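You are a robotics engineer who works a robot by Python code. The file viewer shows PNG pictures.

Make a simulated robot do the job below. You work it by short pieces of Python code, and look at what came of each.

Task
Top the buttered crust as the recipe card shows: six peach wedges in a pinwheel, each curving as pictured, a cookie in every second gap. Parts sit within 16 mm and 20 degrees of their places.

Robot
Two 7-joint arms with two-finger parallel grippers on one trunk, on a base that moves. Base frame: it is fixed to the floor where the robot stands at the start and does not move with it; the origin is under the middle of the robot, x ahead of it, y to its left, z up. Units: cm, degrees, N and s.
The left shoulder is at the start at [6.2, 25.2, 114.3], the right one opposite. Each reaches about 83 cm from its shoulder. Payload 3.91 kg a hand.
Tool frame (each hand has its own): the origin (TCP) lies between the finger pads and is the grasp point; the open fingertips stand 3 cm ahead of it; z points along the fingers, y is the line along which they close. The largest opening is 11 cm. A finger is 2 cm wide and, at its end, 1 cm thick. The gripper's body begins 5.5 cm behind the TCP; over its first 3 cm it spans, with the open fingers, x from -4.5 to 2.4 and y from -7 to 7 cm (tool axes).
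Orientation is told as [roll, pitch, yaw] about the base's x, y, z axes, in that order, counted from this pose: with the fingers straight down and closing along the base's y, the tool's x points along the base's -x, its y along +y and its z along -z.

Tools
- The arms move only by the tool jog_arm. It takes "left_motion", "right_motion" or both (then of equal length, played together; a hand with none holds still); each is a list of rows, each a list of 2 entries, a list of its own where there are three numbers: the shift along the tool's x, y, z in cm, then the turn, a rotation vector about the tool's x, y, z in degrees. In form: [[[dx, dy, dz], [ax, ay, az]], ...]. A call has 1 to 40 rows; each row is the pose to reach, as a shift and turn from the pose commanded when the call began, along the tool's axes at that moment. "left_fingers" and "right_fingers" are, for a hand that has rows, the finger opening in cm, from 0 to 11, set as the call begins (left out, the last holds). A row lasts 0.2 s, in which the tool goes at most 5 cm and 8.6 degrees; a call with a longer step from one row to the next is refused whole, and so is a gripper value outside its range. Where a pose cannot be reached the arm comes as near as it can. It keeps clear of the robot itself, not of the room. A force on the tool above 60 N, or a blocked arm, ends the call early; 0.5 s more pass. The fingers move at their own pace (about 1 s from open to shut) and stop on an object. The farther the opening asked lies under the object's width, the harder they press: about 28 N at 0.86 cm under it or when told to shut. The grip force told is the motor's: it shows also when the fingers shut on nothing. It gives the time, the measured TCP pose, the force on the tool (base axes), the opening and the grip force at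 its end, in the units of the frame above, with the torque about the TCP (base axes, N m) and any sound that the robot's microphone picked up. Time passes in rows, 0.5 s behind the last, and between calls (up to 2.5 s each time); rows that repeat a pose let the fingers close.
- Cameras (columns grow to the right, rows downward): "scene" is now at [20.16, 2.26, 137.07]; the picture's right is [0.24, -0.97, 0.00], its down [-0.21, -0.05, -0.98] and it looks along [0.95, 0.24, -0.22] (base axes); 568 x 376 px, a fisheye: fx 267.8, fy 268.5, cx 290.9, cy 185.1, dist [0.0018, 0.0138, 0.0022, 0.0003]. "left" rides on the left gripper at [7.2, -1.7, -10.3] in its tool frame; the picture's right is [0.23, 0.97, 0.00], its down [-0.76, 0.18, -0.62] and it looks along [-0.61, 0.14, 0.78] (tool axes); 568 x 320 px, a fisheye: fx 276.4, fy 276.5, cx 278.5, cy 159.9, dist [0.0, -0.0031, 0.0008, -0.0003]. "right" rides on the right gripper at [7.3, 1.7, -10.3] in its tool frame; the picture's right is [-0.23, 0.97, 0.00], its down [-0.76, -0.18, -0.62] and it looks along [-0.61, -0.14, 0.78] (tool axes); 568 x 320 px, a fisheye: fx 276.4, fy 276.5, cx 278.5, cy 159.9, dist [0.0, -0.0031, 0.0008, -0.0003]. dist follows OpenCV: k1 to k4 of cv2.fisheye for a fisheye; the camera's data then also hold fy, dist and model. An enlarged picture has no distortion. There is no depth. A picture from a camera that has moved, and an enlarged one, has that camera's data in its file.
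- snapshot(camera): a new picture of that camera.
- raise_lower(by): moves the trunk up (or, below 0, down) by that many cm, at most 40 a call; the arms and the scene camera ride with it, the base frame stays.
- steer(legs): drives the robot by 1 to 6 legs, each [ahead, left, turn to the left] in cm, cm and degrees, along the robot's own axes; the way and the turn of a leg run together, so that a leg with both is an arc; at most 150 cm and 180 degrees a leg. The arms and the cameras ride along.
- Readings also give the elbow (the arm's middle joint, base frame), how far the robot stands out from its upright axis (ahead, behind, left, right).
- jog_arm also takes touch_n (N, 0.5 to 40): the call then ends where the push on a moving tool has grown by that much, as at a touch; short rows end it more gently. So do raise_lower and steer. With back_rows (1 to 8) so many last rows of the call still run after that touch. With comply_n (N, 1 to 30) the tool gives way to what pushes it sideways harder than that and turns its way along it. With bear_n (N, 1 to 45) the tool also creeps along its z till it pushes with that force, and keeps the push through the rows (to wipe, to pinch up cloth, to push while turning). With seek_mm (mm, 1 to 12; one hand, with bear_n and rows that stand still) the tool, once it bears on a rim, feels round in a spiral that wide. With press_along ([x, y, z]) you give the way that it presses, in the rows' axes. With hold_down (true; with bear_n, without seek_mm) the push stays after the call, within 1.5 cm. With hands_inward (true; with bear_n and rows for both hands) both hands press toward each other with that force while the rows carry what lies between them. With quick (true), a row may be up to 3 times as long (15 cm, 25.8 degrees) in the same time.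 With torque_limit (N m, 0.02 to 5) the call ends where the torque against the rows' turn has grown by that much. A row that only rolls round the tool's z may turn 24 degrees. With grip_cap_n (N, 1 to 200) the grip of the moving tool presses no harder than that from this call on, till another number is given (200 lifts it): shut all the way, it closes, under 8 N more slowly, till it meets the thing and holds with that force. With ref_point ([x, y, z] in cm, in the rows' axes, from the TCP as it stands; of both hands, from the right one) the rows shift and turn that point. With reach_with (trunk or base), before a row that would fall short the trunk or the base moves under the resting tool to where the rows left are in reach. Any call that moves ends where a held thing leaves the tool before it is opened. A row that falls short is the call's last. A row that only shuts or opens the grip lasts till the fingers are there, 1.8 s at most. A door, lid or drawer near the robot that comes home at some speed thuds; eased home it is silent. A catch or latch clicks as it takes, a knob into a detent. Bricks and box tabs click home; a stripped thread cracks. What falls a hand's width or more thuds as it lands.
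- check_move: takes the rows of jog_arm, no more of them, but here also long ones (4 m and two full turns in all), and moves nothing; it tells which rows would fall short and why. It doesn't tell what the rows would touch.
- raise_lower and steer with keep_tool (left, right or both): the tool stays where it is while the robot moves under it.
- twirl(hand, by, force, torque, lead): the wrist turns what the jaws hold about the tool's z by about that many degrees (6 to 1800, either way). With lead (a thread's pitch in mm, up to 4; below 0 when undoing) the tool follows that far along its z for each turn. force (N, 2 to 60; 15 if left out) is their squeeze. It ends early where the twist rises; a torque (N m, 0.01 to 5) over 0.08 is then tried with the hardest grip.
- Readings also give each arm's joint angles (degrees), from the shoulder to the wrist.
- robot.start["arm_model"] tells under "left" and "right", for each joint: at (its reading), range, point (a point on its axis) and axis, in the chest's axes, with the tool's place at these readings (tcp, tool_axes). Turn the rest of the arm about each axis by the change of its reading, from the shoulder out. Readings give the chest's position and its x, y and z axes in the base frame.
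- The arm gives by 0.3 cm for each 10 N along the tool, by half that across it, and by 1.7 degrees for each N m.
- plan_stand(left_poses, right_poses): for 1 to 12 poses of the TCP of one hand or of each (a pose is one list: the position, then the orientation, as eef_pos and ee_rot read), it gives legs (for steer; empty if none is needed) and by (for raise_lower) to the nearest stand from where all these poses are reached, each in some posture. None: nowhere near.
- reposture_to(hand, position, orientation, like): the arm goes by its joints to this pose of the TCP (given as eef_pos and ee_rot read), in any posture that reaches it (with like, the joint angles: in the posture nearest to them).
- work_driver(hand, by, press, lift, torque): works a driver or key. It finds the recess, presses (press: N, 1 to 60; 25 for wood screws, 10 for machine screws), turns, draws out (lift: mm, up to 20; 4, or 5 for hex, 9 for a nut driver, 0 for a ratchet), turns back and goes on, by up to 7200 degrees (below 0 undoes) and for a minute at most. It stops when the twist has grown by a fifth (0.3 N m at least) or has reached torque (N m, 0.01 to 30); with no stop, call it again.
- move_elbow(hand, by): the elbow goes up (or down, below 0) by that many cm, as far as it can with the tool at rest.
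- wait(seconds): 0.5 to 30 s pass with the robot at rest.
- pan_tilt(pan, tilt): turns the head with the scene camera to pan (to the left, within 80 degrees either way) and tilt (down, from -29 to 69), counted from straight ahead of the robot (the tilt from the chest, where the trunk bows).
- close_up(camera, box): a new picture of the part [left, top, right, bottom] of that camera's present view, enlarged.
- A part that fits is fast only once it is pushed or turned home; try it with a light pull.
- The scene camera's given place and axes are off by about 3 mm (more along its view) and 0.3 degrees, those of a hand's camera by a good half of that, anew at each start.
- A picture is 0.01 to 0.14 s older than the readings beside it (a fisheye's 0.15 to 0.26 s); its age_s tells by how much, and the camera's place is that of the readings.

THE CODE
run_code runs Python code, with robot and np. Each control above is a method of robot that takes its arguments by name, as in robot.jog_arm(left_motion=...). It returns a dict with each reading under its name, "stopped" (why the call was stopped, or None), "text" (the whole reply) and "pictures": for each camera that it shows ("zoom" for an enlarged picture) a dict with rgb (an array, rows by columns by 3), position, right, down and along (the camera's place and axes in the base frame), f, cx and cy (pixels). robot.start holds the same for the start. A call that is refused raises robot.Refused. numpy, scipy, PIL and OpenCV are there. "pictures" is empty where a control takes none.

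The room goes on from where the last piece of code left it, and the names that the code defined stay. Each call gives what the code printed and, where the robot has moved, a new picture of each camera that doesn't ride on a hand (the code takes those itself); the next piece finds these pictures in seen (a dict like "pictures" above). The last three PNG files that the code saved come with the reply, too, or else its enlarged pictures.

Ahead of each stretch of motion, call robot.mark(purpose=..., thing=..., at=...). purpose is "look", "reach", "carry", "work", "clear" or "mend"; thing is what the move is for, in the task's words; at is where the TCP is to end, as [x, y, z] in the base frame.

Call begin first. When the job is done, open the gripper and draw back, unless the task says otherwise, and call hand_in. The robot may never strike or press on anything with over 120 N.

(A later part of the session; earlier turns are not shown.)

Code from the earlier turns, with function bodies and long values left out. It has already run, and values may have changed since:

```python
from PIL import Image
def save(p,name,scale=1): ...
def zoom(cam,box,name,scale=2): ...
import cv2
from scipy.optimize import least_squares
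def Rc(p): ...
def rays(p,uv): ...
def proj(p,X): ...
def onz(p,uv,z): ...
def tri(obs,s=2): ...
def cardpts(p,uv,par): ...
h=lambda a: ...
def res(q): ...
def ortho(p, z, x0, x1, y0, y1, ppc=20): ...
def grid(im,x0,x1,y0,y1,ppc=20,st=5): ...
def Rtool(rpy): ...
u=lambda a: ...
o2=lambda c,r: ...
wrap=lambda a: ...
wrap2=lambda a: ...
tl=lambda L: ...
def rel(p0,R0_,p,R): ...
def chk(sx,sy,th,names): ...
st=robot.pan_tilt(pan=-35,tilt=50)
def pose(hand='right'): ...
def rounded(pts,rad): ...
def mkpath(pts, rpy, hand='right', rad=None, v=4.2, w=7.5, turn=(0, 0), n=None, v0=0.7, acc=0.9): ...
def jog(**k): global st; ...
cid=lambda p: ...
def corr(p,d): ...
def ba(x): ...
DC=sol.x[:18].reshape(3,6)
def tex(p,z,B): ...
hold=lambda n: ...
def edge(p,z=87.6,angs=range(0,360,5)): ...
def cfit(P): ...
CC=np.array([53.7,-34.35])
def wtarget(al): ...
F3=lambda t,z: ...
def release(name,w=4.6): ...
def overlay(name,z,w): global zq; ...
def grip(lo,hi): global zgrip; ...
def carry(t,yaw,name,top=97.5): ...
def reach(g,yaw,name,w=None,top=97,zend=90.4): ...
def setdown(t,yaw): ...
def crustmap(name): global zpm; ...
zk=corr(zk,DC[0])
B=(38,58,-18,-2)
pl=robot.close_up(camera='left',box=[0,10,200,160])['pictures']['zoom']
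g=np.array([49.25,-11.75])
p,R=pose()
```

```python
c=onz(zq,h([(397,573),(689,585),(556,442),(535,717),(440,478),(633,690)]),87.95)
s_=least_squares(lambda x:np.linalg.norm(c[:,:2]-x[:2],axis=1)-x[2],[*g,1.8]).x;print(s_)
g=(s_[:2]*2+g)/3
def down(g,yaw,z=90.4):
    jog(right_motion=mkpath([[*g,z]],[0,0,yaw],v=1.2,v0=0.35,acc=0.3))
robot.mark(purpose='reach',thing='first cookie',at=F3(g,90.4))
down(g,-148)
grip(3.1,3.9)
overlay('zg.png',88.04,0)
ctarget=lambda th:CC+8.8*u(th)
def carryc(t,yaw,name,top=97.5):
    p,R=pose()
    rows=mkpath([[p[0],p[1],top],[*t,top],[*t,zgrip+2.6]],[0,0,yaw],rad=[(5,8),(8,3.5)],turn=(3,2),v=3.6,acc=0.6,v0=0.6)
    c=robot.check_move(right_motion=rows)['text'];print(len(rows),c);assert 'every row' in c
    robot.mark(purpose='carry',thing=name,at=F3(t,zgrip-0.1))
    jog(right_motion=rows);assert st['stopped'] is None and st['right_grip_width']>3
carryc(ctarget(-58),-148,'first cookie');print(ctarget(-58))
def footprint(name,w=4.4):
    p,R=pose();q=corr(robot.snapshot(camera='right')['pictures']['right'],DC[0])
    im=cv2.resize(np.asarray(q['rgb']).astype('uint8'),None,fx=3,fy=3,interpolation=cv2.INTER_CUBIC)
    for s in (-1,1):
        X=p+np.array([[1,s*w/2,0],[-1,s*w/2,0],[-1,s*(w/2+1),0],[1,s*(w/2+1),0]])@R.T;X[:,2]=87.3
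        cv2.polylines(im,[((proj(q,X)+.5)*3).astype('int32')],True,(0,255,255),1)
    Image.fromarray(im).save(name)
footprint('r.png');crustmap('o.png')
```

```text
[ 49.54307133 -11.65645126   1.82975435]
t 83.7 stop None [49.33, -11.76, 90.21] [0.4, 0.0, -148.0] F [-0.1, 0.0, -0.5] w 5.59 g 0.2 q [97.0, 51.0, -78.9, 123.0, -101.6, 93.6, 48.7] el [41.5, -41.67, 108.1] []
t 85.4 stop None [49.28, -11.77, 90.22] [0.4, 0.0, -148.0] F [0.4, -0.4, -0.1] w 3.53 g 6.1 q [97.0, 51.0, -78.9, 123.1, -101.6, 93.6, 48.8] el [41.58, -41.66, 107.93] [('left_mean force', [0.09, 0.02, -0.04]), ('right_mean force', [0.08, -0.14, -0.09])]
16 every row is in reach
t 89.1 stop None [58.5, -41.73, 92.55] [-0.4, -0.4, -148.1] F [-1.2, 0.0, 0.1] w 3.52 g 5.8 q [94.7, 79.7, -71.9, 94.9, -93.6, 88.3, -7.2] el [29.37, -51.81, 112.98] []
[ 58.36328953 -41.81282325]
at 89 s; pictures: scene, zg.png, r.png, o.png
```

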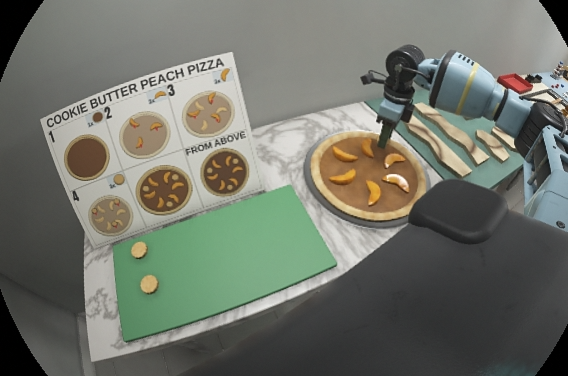

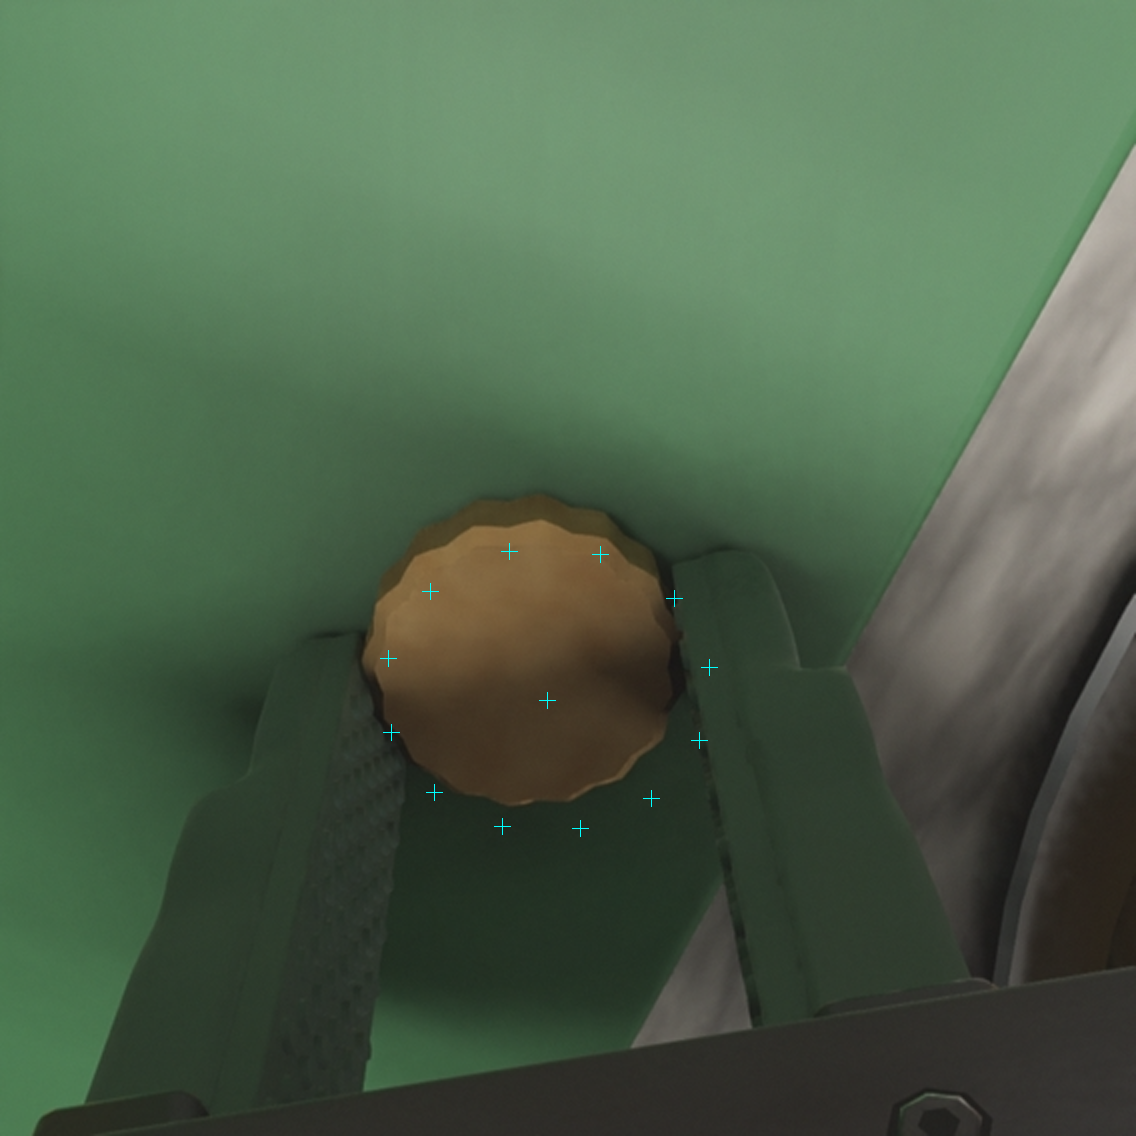

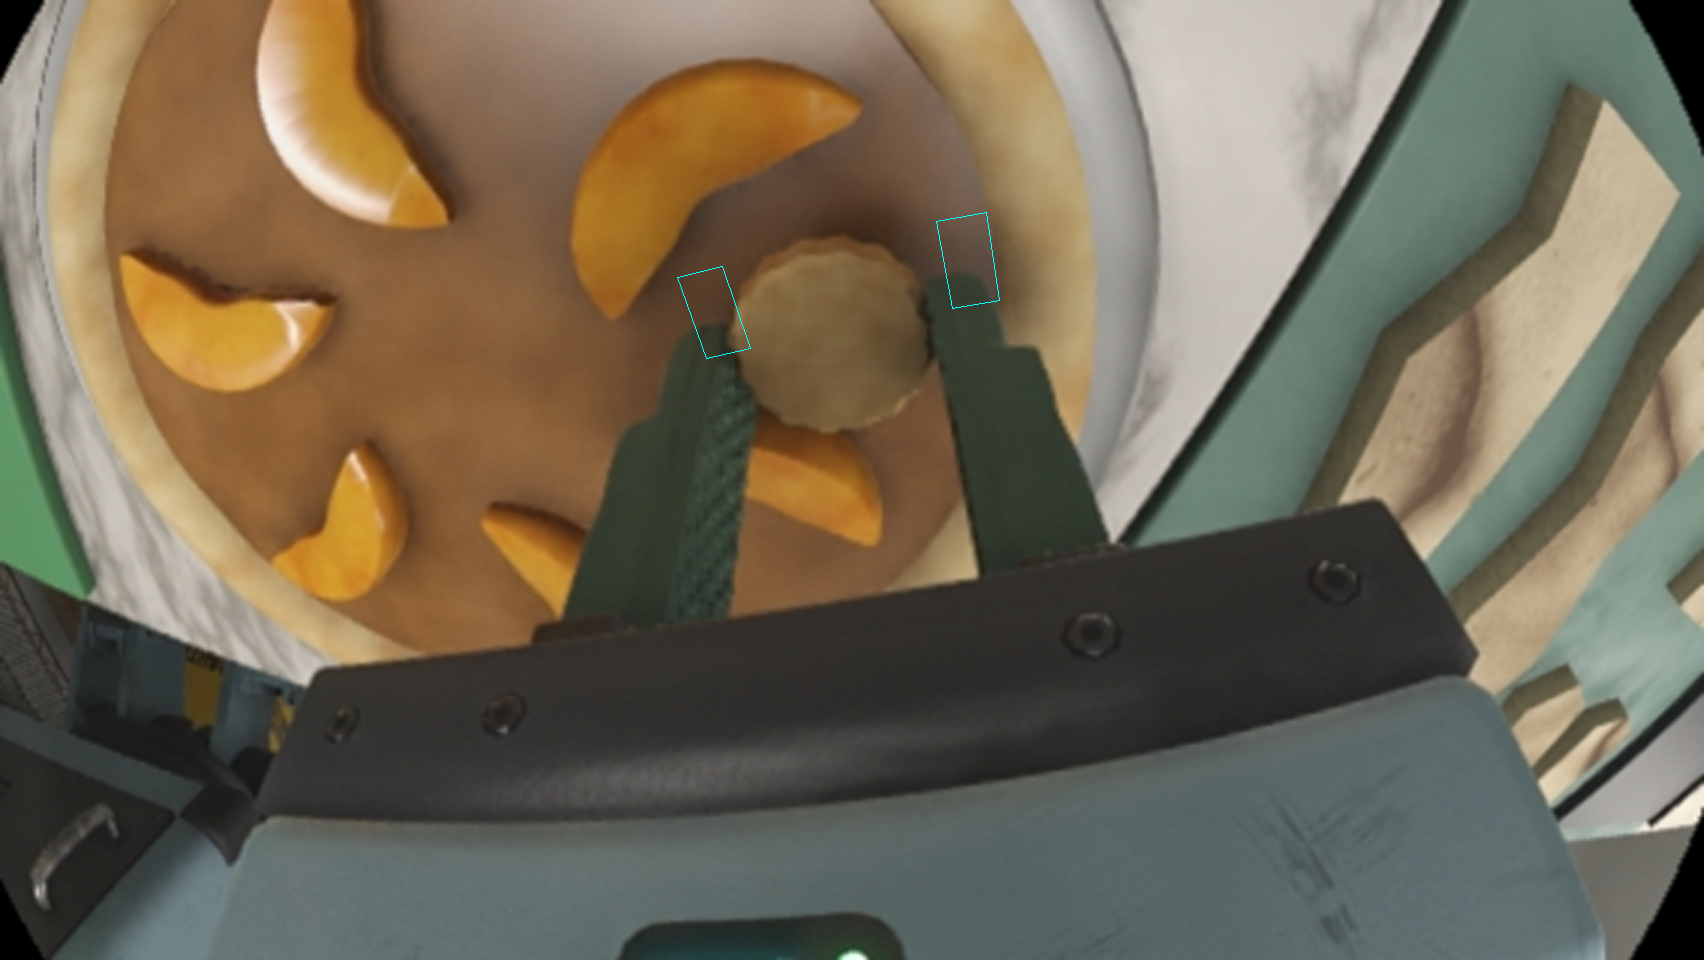

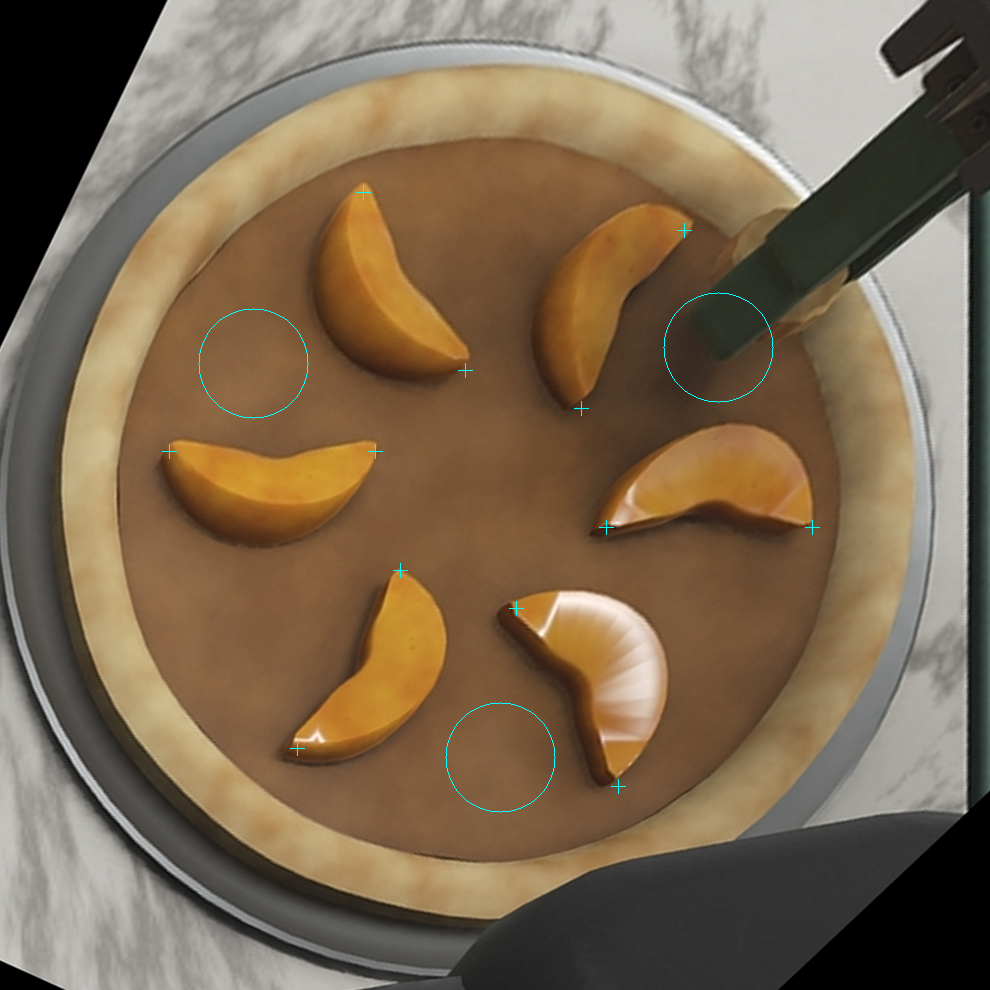

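```python
def setc(t,yaw):
    p,R=pose();Rt=Rtool([0,0,yaw])
    zs=np.r_[np.linspace(p[2],zgrip+0.25,6)[1:],zgrip,zgrip-0.17,zgrip-0.32,zgrip-0.45]
    rows=[rel(p,R,[*(p[:2]+(t-p[:2])*0.8*min(1,(i+1)/2)),z],Rt) for i,z in enumerate(zs)]
    jog(right_motion=rows,touch_n=2)
setc(ctarget(-58)-0.3*u(32),-148)
overlay('zg.png',88.0,0)
```

```text
t 91.3 stop stopped in row 9 (right hand): the force on the tool changed by as much as was asked; the commanded pose now lies on the row's line, as far along as the tool got [58.21, -41.84, 90.26] [-0.1, 0.5, -147.9] F [-0.8, 0.1, 1.0] w 3.52 g 5.8 q [92.0, 80.3, -72.9, 95.3, -94.2, 84.0, -7.3] el [28.9, -52.13, 112.58] [('stopped in row 9 (right hand)', "the force on the tool changed by as much as was asked; the commanded pose now lies on the row's line, as far along as the tool got")]
at 91 s; pictures: scene, zg.png
```

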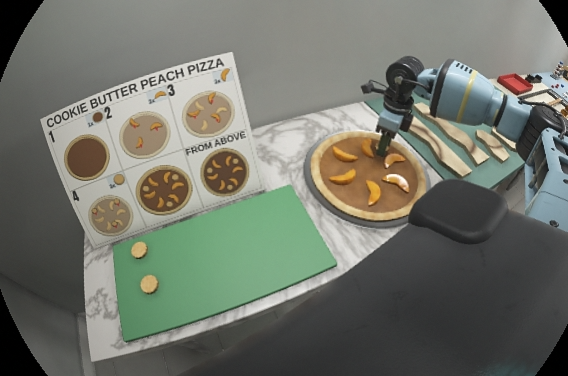

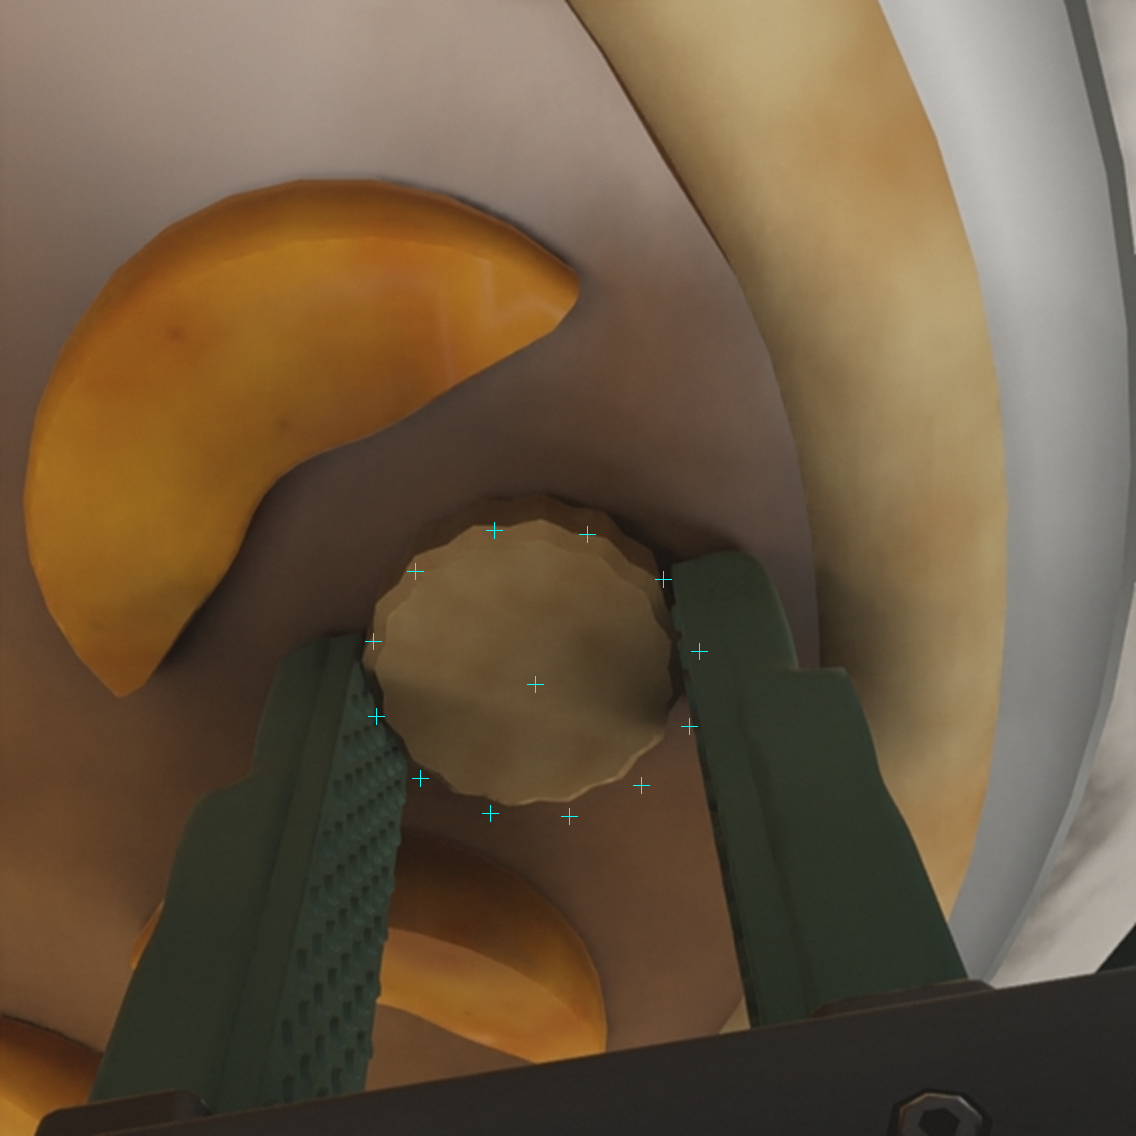

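```python
def releasec(name,yaw):
    p,R=pose()
    robot.mark(purpose='clear',thing=name,at=F3(p,p[2]+3))
    jog(right_motion=hold(1),right_fingers=4.4)
    p,R=pose()
    jog(right_motion=mkpath([[p[0],p[1],p[2]+3]],[0,0,yaw],v=2,v0=0.7,acc=0.6))
def reachc(g,yaw,name,top=97.5):
    p,R=pose();d=(g-p[:2])/np.linalg.norm(g-p[:2])
    rows=mkpath([[*(p[:2]+4*d),top],[*g,top],[*g,92.6]],[0,0,yaw],rad=[(4.5,8),(8,3.6)],turn=(1,2),v=3.9,acc=0.7,v0=0.6)
    c=robot.check_move(right_motion=rows)['text'];print(len(rows),c);assert 'every row' in c
    robot.mark(purpose='reach',thing=name,at=F3(g,90.4))
    jog(right_motion=rows,right_fingers=5.6)
releasec('first cookie',-148)
reachc(np.array([45.7,18.58]),-88,'second cookie')
overlay('zg.png',88.04,0)
```

```text
t 92.0 stop None [58.22, -41.83, 90.25] [-0.1, 0.5, -147.9] F [0.0, 0.1, 0.5] w 4.41 g 0.1 q [92.0, 80.3, -72.9, 95.3, -94.2, 84.0, -7.3] el [28.9, -52.13, 112.58] [('left_mean force', [-0.06, -0.21, 0.14]), ('right_mean force', [0.03, -0.34, 0.42])]
t 93.0 stop None [58.11, -41.86, 93.29] [0.2, 0.0, -148.1] F [-1.3, 0.8, -0.2] w 4.41 g 0.1 q [94.4, 80.5, -70.6, 96.1, -93.7, 88.9, -6.8] el [29.27, -52.15, 112.96] []
21 every row is in reach
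t 97.7 stop None [45.87, 18.59, 92.71] [-0.2, 0.0, -87.9] F [0.7, -0.1, 0.2] w 5.61 g 0.0 q [106.0, -1.3, -85.0, 87.4, -99.6, 94.5, 6.0] el [47.11, -12.17, 110.04] []
at 98 s; pictures: scene, zg.png
```

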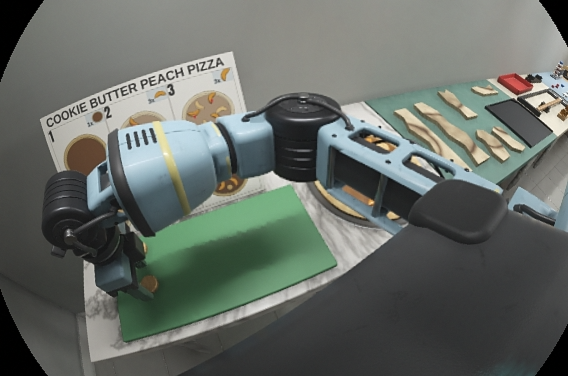

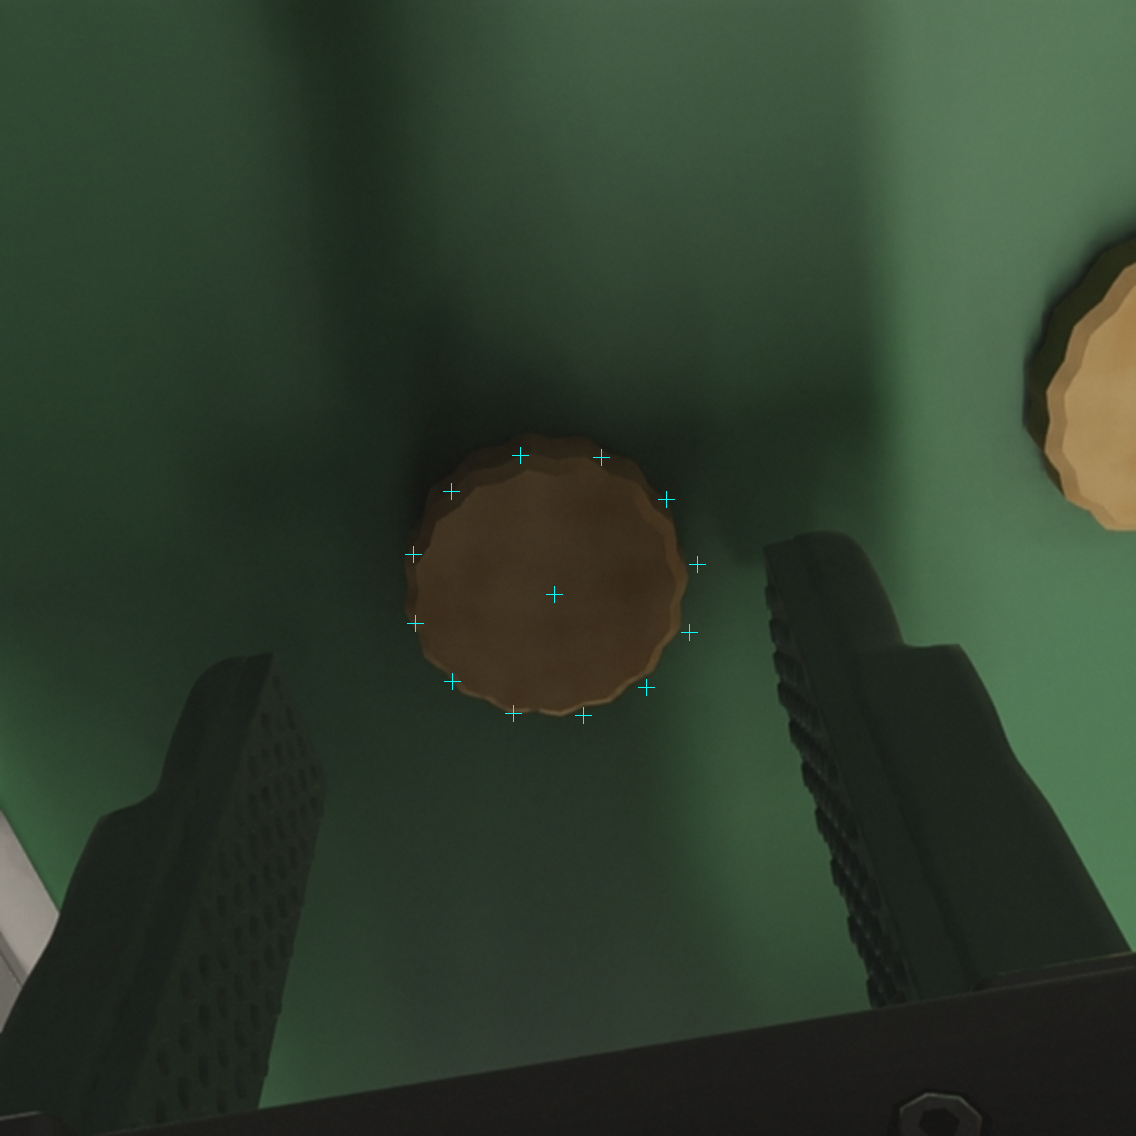

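```python
down(np.array([45.8,18.58]),-88,90.45)
grip(3.1,3.9)
overlay('zg.png',88.04,0)
carryc(ctarget(182),-88,'second cookie');print(ctarget(182))
footprint('r.png')
```

```text
t 98.8 stop None [45.73, 18.41, 90.46] [-0.2, 0.0, -87.9] F [0.0, -1.1, 0.5] w 5.61 g 0.0 q [104.1, -1.2, -86.7, 87.1, -101.4, 92.7, 5.7] el [47.05, -12.5, 108.25] []
t 100.5 stop None [45.72, 18.41, 90.45] [-0.2, 0.0, -87.9] F [1.1, -0.2, 0.0] w 3.53 g 7.6 q [104.1, -1.2, -86.8, 87.1, -101.4, 92.7, 5.7] el [47.05, -12.5, 108.25] [('left_mean force', [-0.12, 0.03, 0.28]), ('right_mean force', [-0.18, -0.03, 0.04])]
21 every row is in reach
t 105.1 stop None [44.49, -34.52, 92.83] [0.3, 0.1, -88.0] F [-0.2, 0.2, 0.0] w 3.53 g 7.3 q [92.3, 95.6, -74.5, 131.5, -93.5, 82.6, -45.5] el [21.06, -54.75, 116.22] []
[ 44.90536072 -34.65711557]
at 105 s; pictures: scene, zg.png, r.png
```

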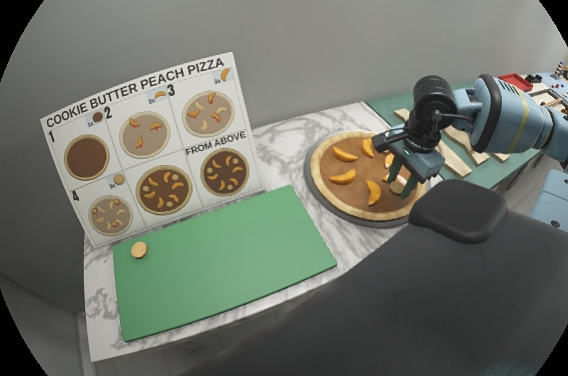

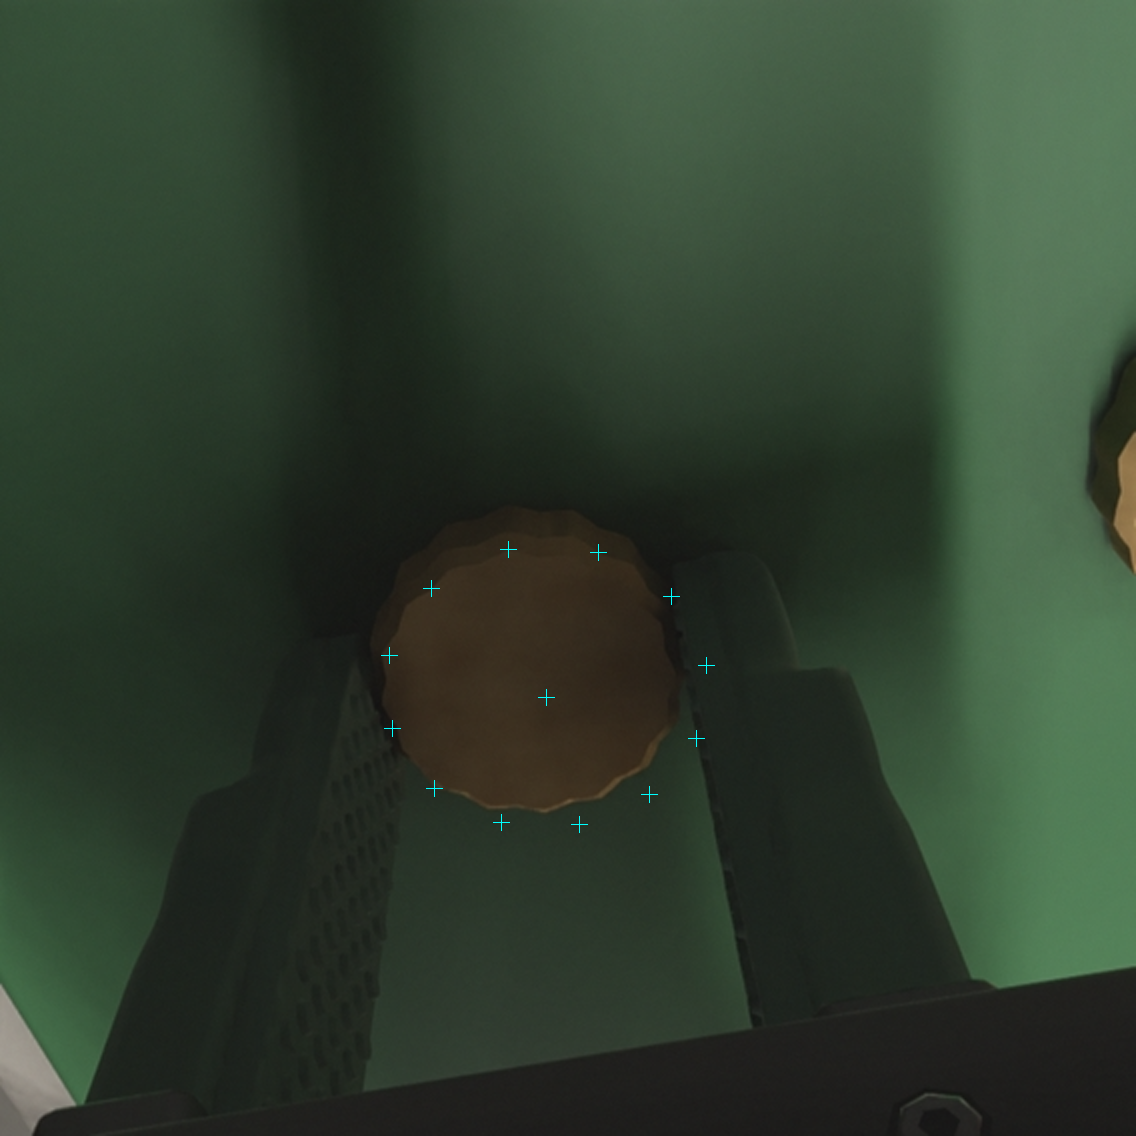

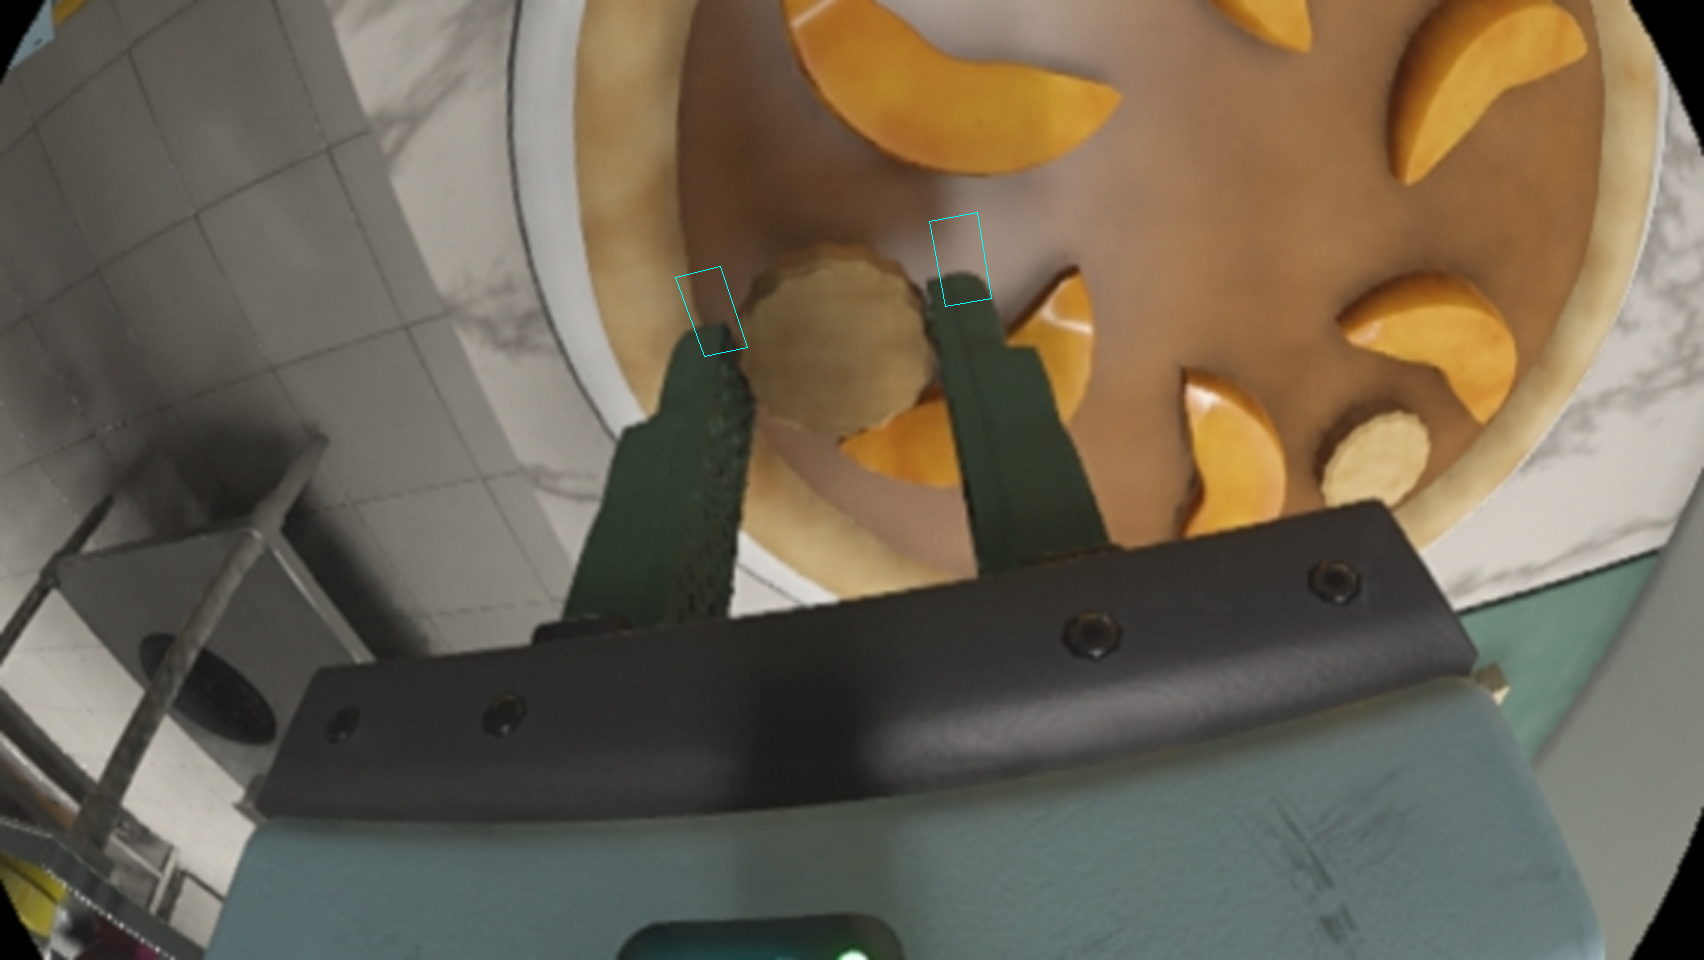

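```python
setc(ctarget(182),-88)
overlay('zg.png',88.0,0)
```

```text
t 107.3 stop stopped in row 9 (right hand): the force on the tool changed by as much as was asked; the commanded pose now lies on the row's line, as far along as the tool got [45.05, -34.72, 90.32] [0.2, 0.1, -88.0] F [-1.1, 0.2, 0.1] w 3.53 g 7.2 q [89.4, 94.4, -76.6, 129.7, -96.7, 78.9, -45.7] el [21.78, -54.79, 115.54] [('stopped in row 9 (right hand)', "the force on the tool changed by as much as was asked; the commanded pose now lies on the row's line, as far along as the tool got")]
at 107 s; pictures: scene, zg.png
```

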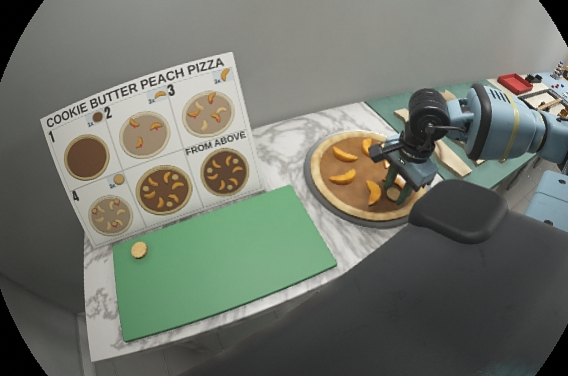

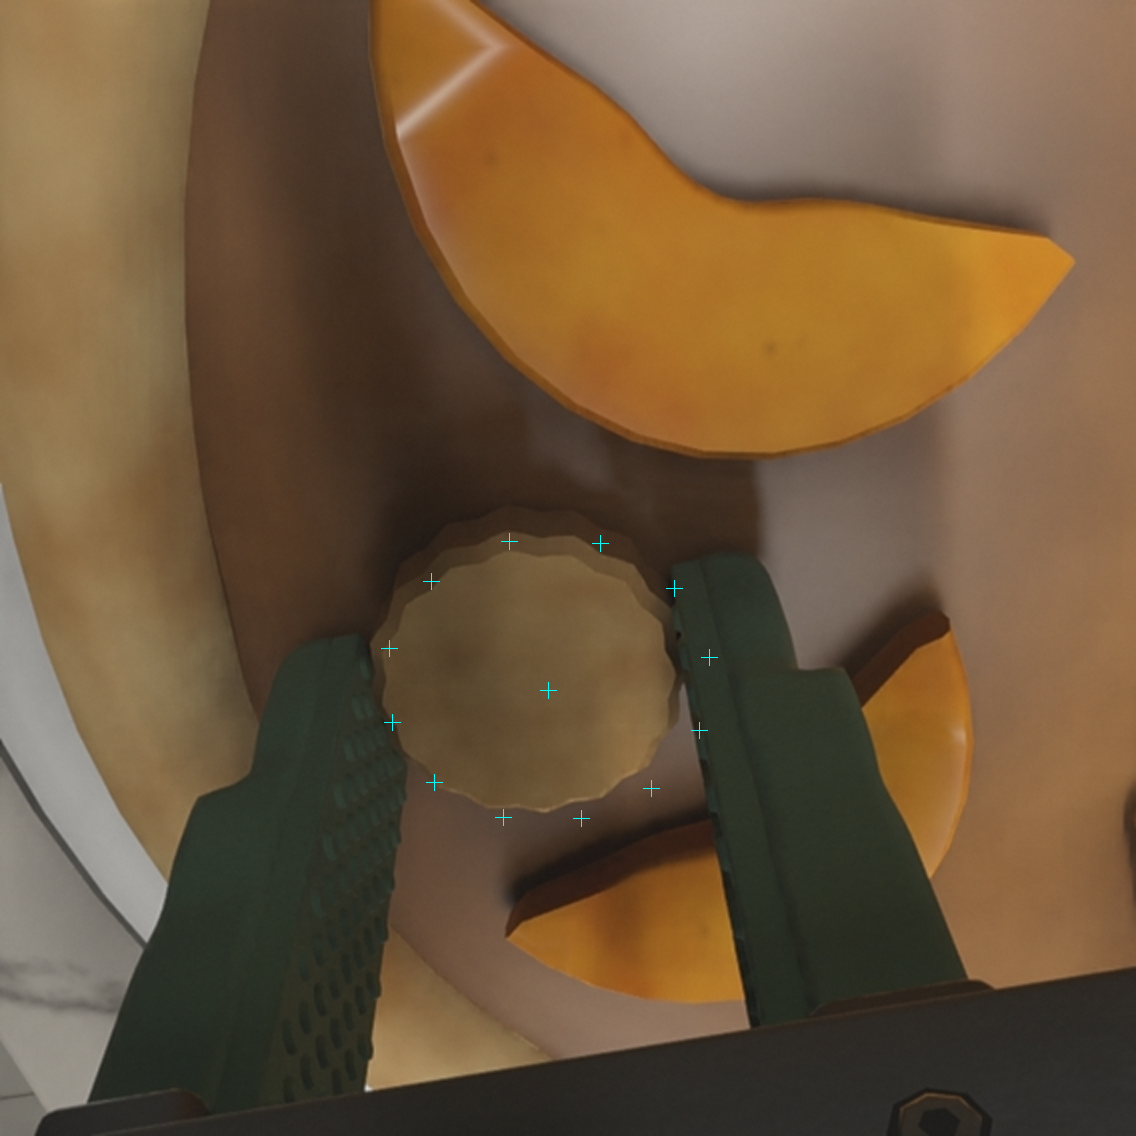

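```python
releasec('second cookie',-88)
reachc(np.array([53.7,19.63]),-15,'third cookie')
overlay('zg.png',88.04,0)
```

```text
t 107.9 stop None [45.05, -34.71, 90.32] [0.2, 0.1, -88.0] F [0.3, -0.1, 0.4] w 4.42 g 0.0 q [89.4, 94.4, -76.6, 129.7, -96.7, 78.9, -45.7] el [21.78, -54.79, 115.54] [('left_mean force', [0.29, 0.05, 0.08]), ('right_mean force', [-0.09, -0.21, -0.06])]
t 108.9 stop None [45.1, -34.7, 93.36] [-0.4, -0.1, -88.0] F [1.1, -0.2, 0.5] w 4.42 g 0.1 q [91.7, 94.7, -72.6, 130.2, -92.5, 84.3, -46.0] el [21.85, -54.73, 115.73] []
20 every row is in reach
t 113.3 stop None [53.88, 19.77, 92.66] [-0.2, 0.1, -15.2] F [0.5, -0.3, -0.2] w 5.62 g 0.0 q [107.2, -5.0, -84.3, 67.3, -100.0, 92.9, -83.1] el [46.87, -10.43, 110.91] []
at 113 s; pictures: scene, zg.png
```

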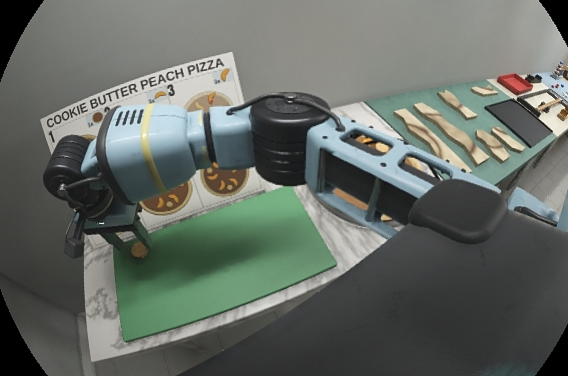

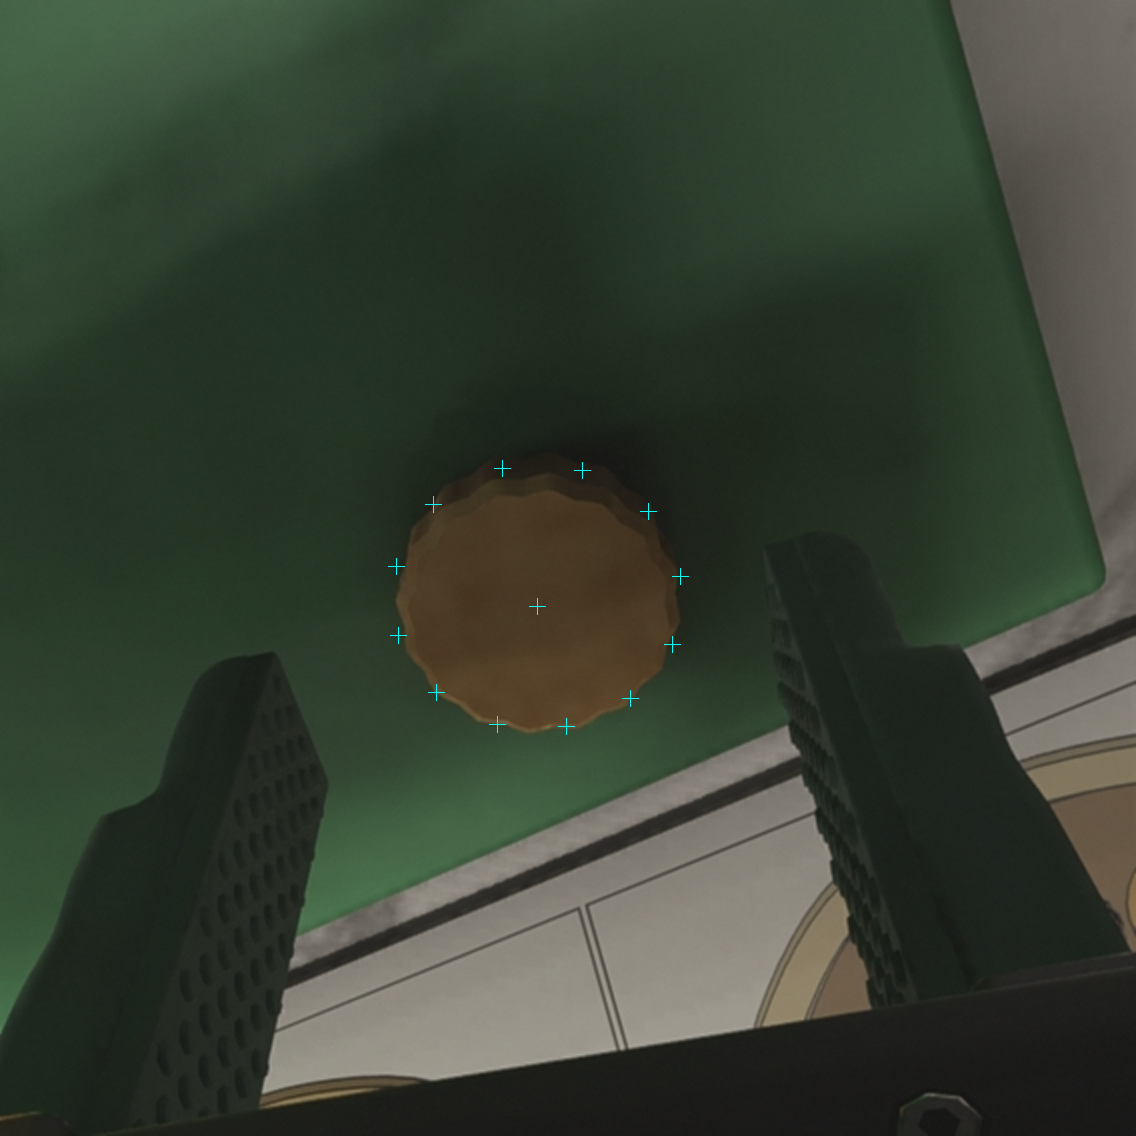

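```python
down(np.array([53.92,19.77]),-15,90.45)
grip(3.1,3.9)
overlay('zg.png',88.04,0)
carryc(ctarget(62),-28,'third cookie');print(ctarget(62))
footprint('r.png')
```

```text
t 114.7 stop None [53.92, 19.54, 90.33] [0.4, 0.0, -15.1] F [0.1, 0.4, 0.6] w 5.62 g 0.1 q [105.3, -4.6, -85.6, 67.3, -101.4, 90.6, -83.4] el [46.41, -10.72, 109.43] []
t 116.6 stop None [53.9, 19.54, 90.32] [0.4, 0.0, -15.1] F [0.4, 0.3, -0.8] w 3.52 g 7.2 q [105.2, -4.6, -85.6, 67.3, -101.4, 90.6, -83.3] el [46.41, -10.72, 109.43] [('left_mean force', [0.09, -0.01, 0.16]), ('right_mean force', [0.09, -0.02, -0.16])]
20 every row is in reach
t 120.9 stop None [57.78, -26.51, 93.27] [0.0, 0.0, -27.7] F [-1.2, 0.6, 0.6] w 3.52 g 6.9 q [101.1, 67.0, -77.3, 107.6, -95.5, 91.3, -102.3] el [35.86, -47.94, 111.92] []
[ 57.83134975 -26.58006118]
at 121 s; pictures: scene, zg.png, r.png
```

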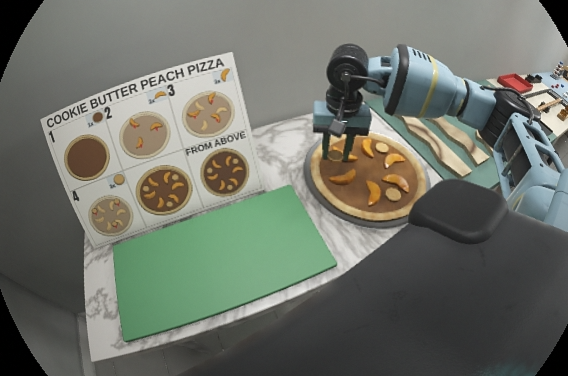

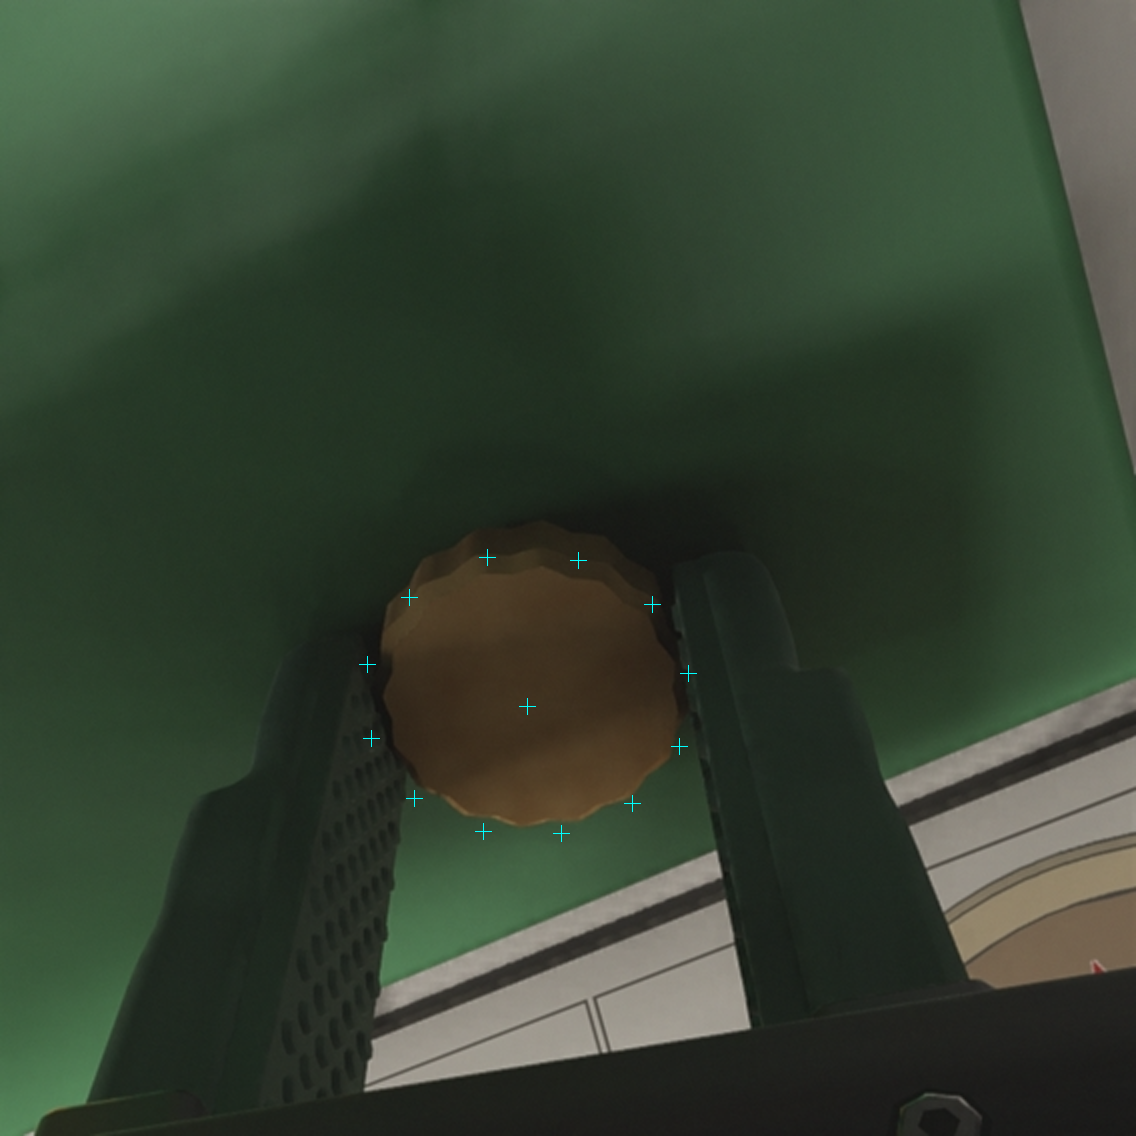

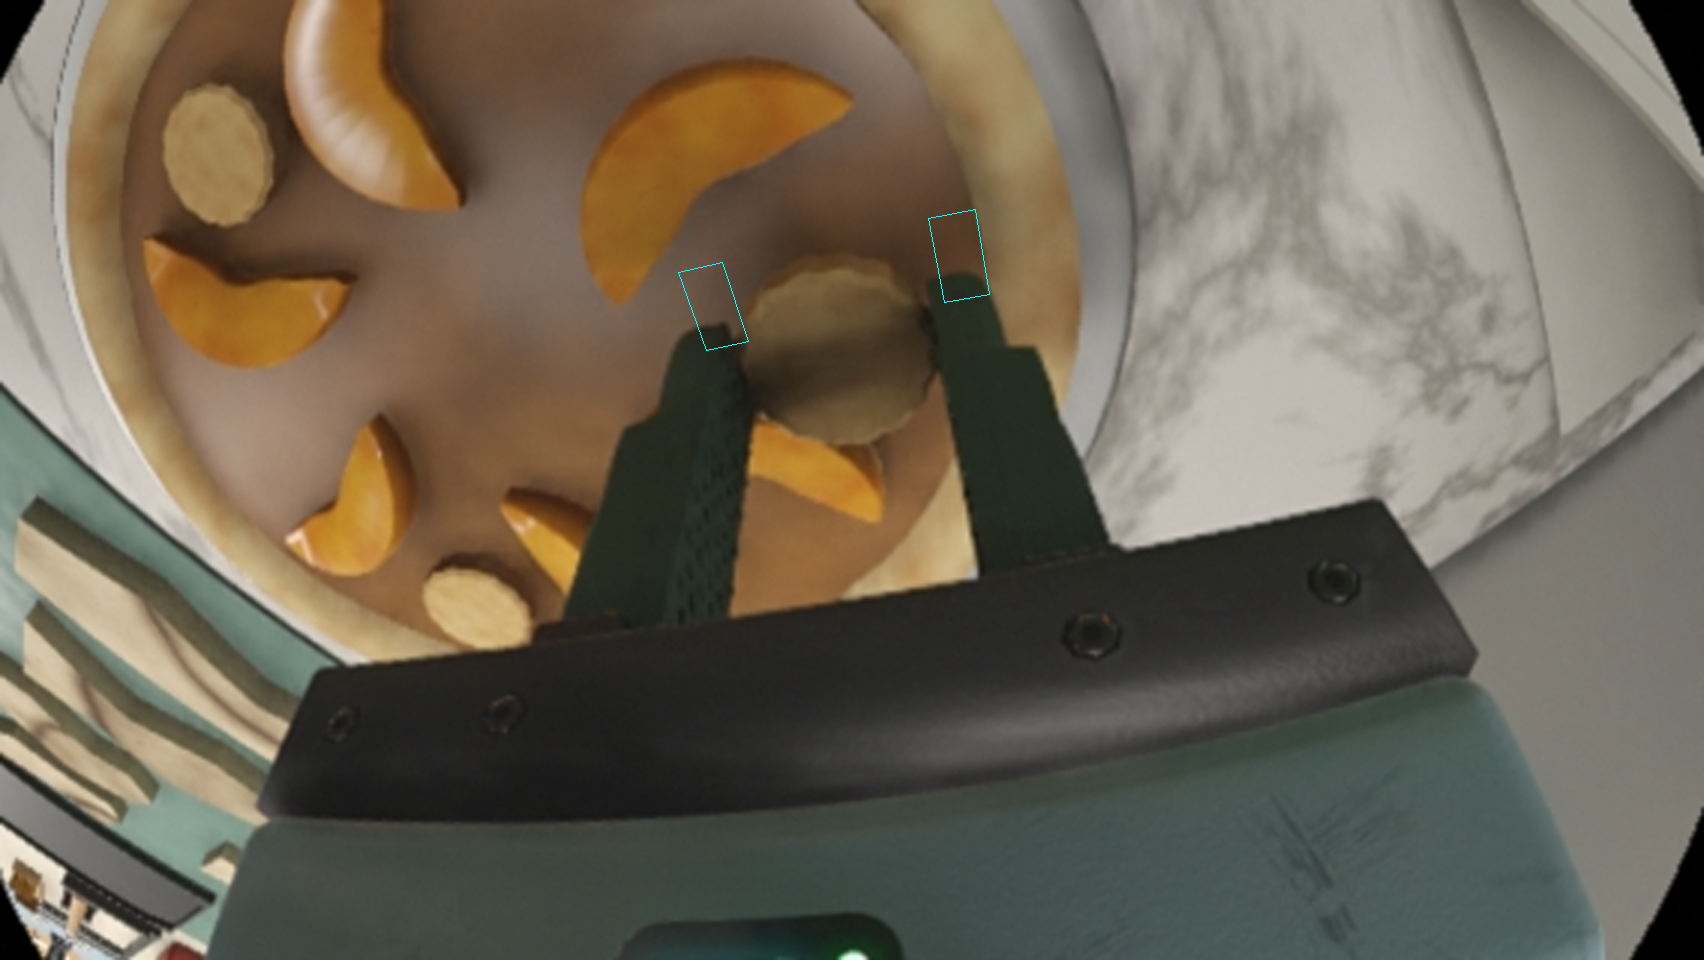

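```python
setc(ctarget(62)-0.1*u(62),-28)
overlay('zg.png',88.0,0)
```

```text
t 123.0 stop stopped in row 8 (right hand): the force on the tool changed by as much as was asked; the commanded pose now lies on the row's line, as far along as the tool got [57.72, -26.47, 90.15] [-0.1, -0.1, -28.2] F [0.5, 0.4, 0.9] w 3.52 g 7.7 q [97.8, 66.8, -78.3, 106.8, -97.9, 87.7, -102.2] el [35.39, -48.05, 111.11] [('stopped in row 8 (right hand)', "the force on the tool changed by as much as was asked; the commanded pose now lies on the row's line, as far along as the tool got")]
at 123 s; pictures: scene, zg.png
```

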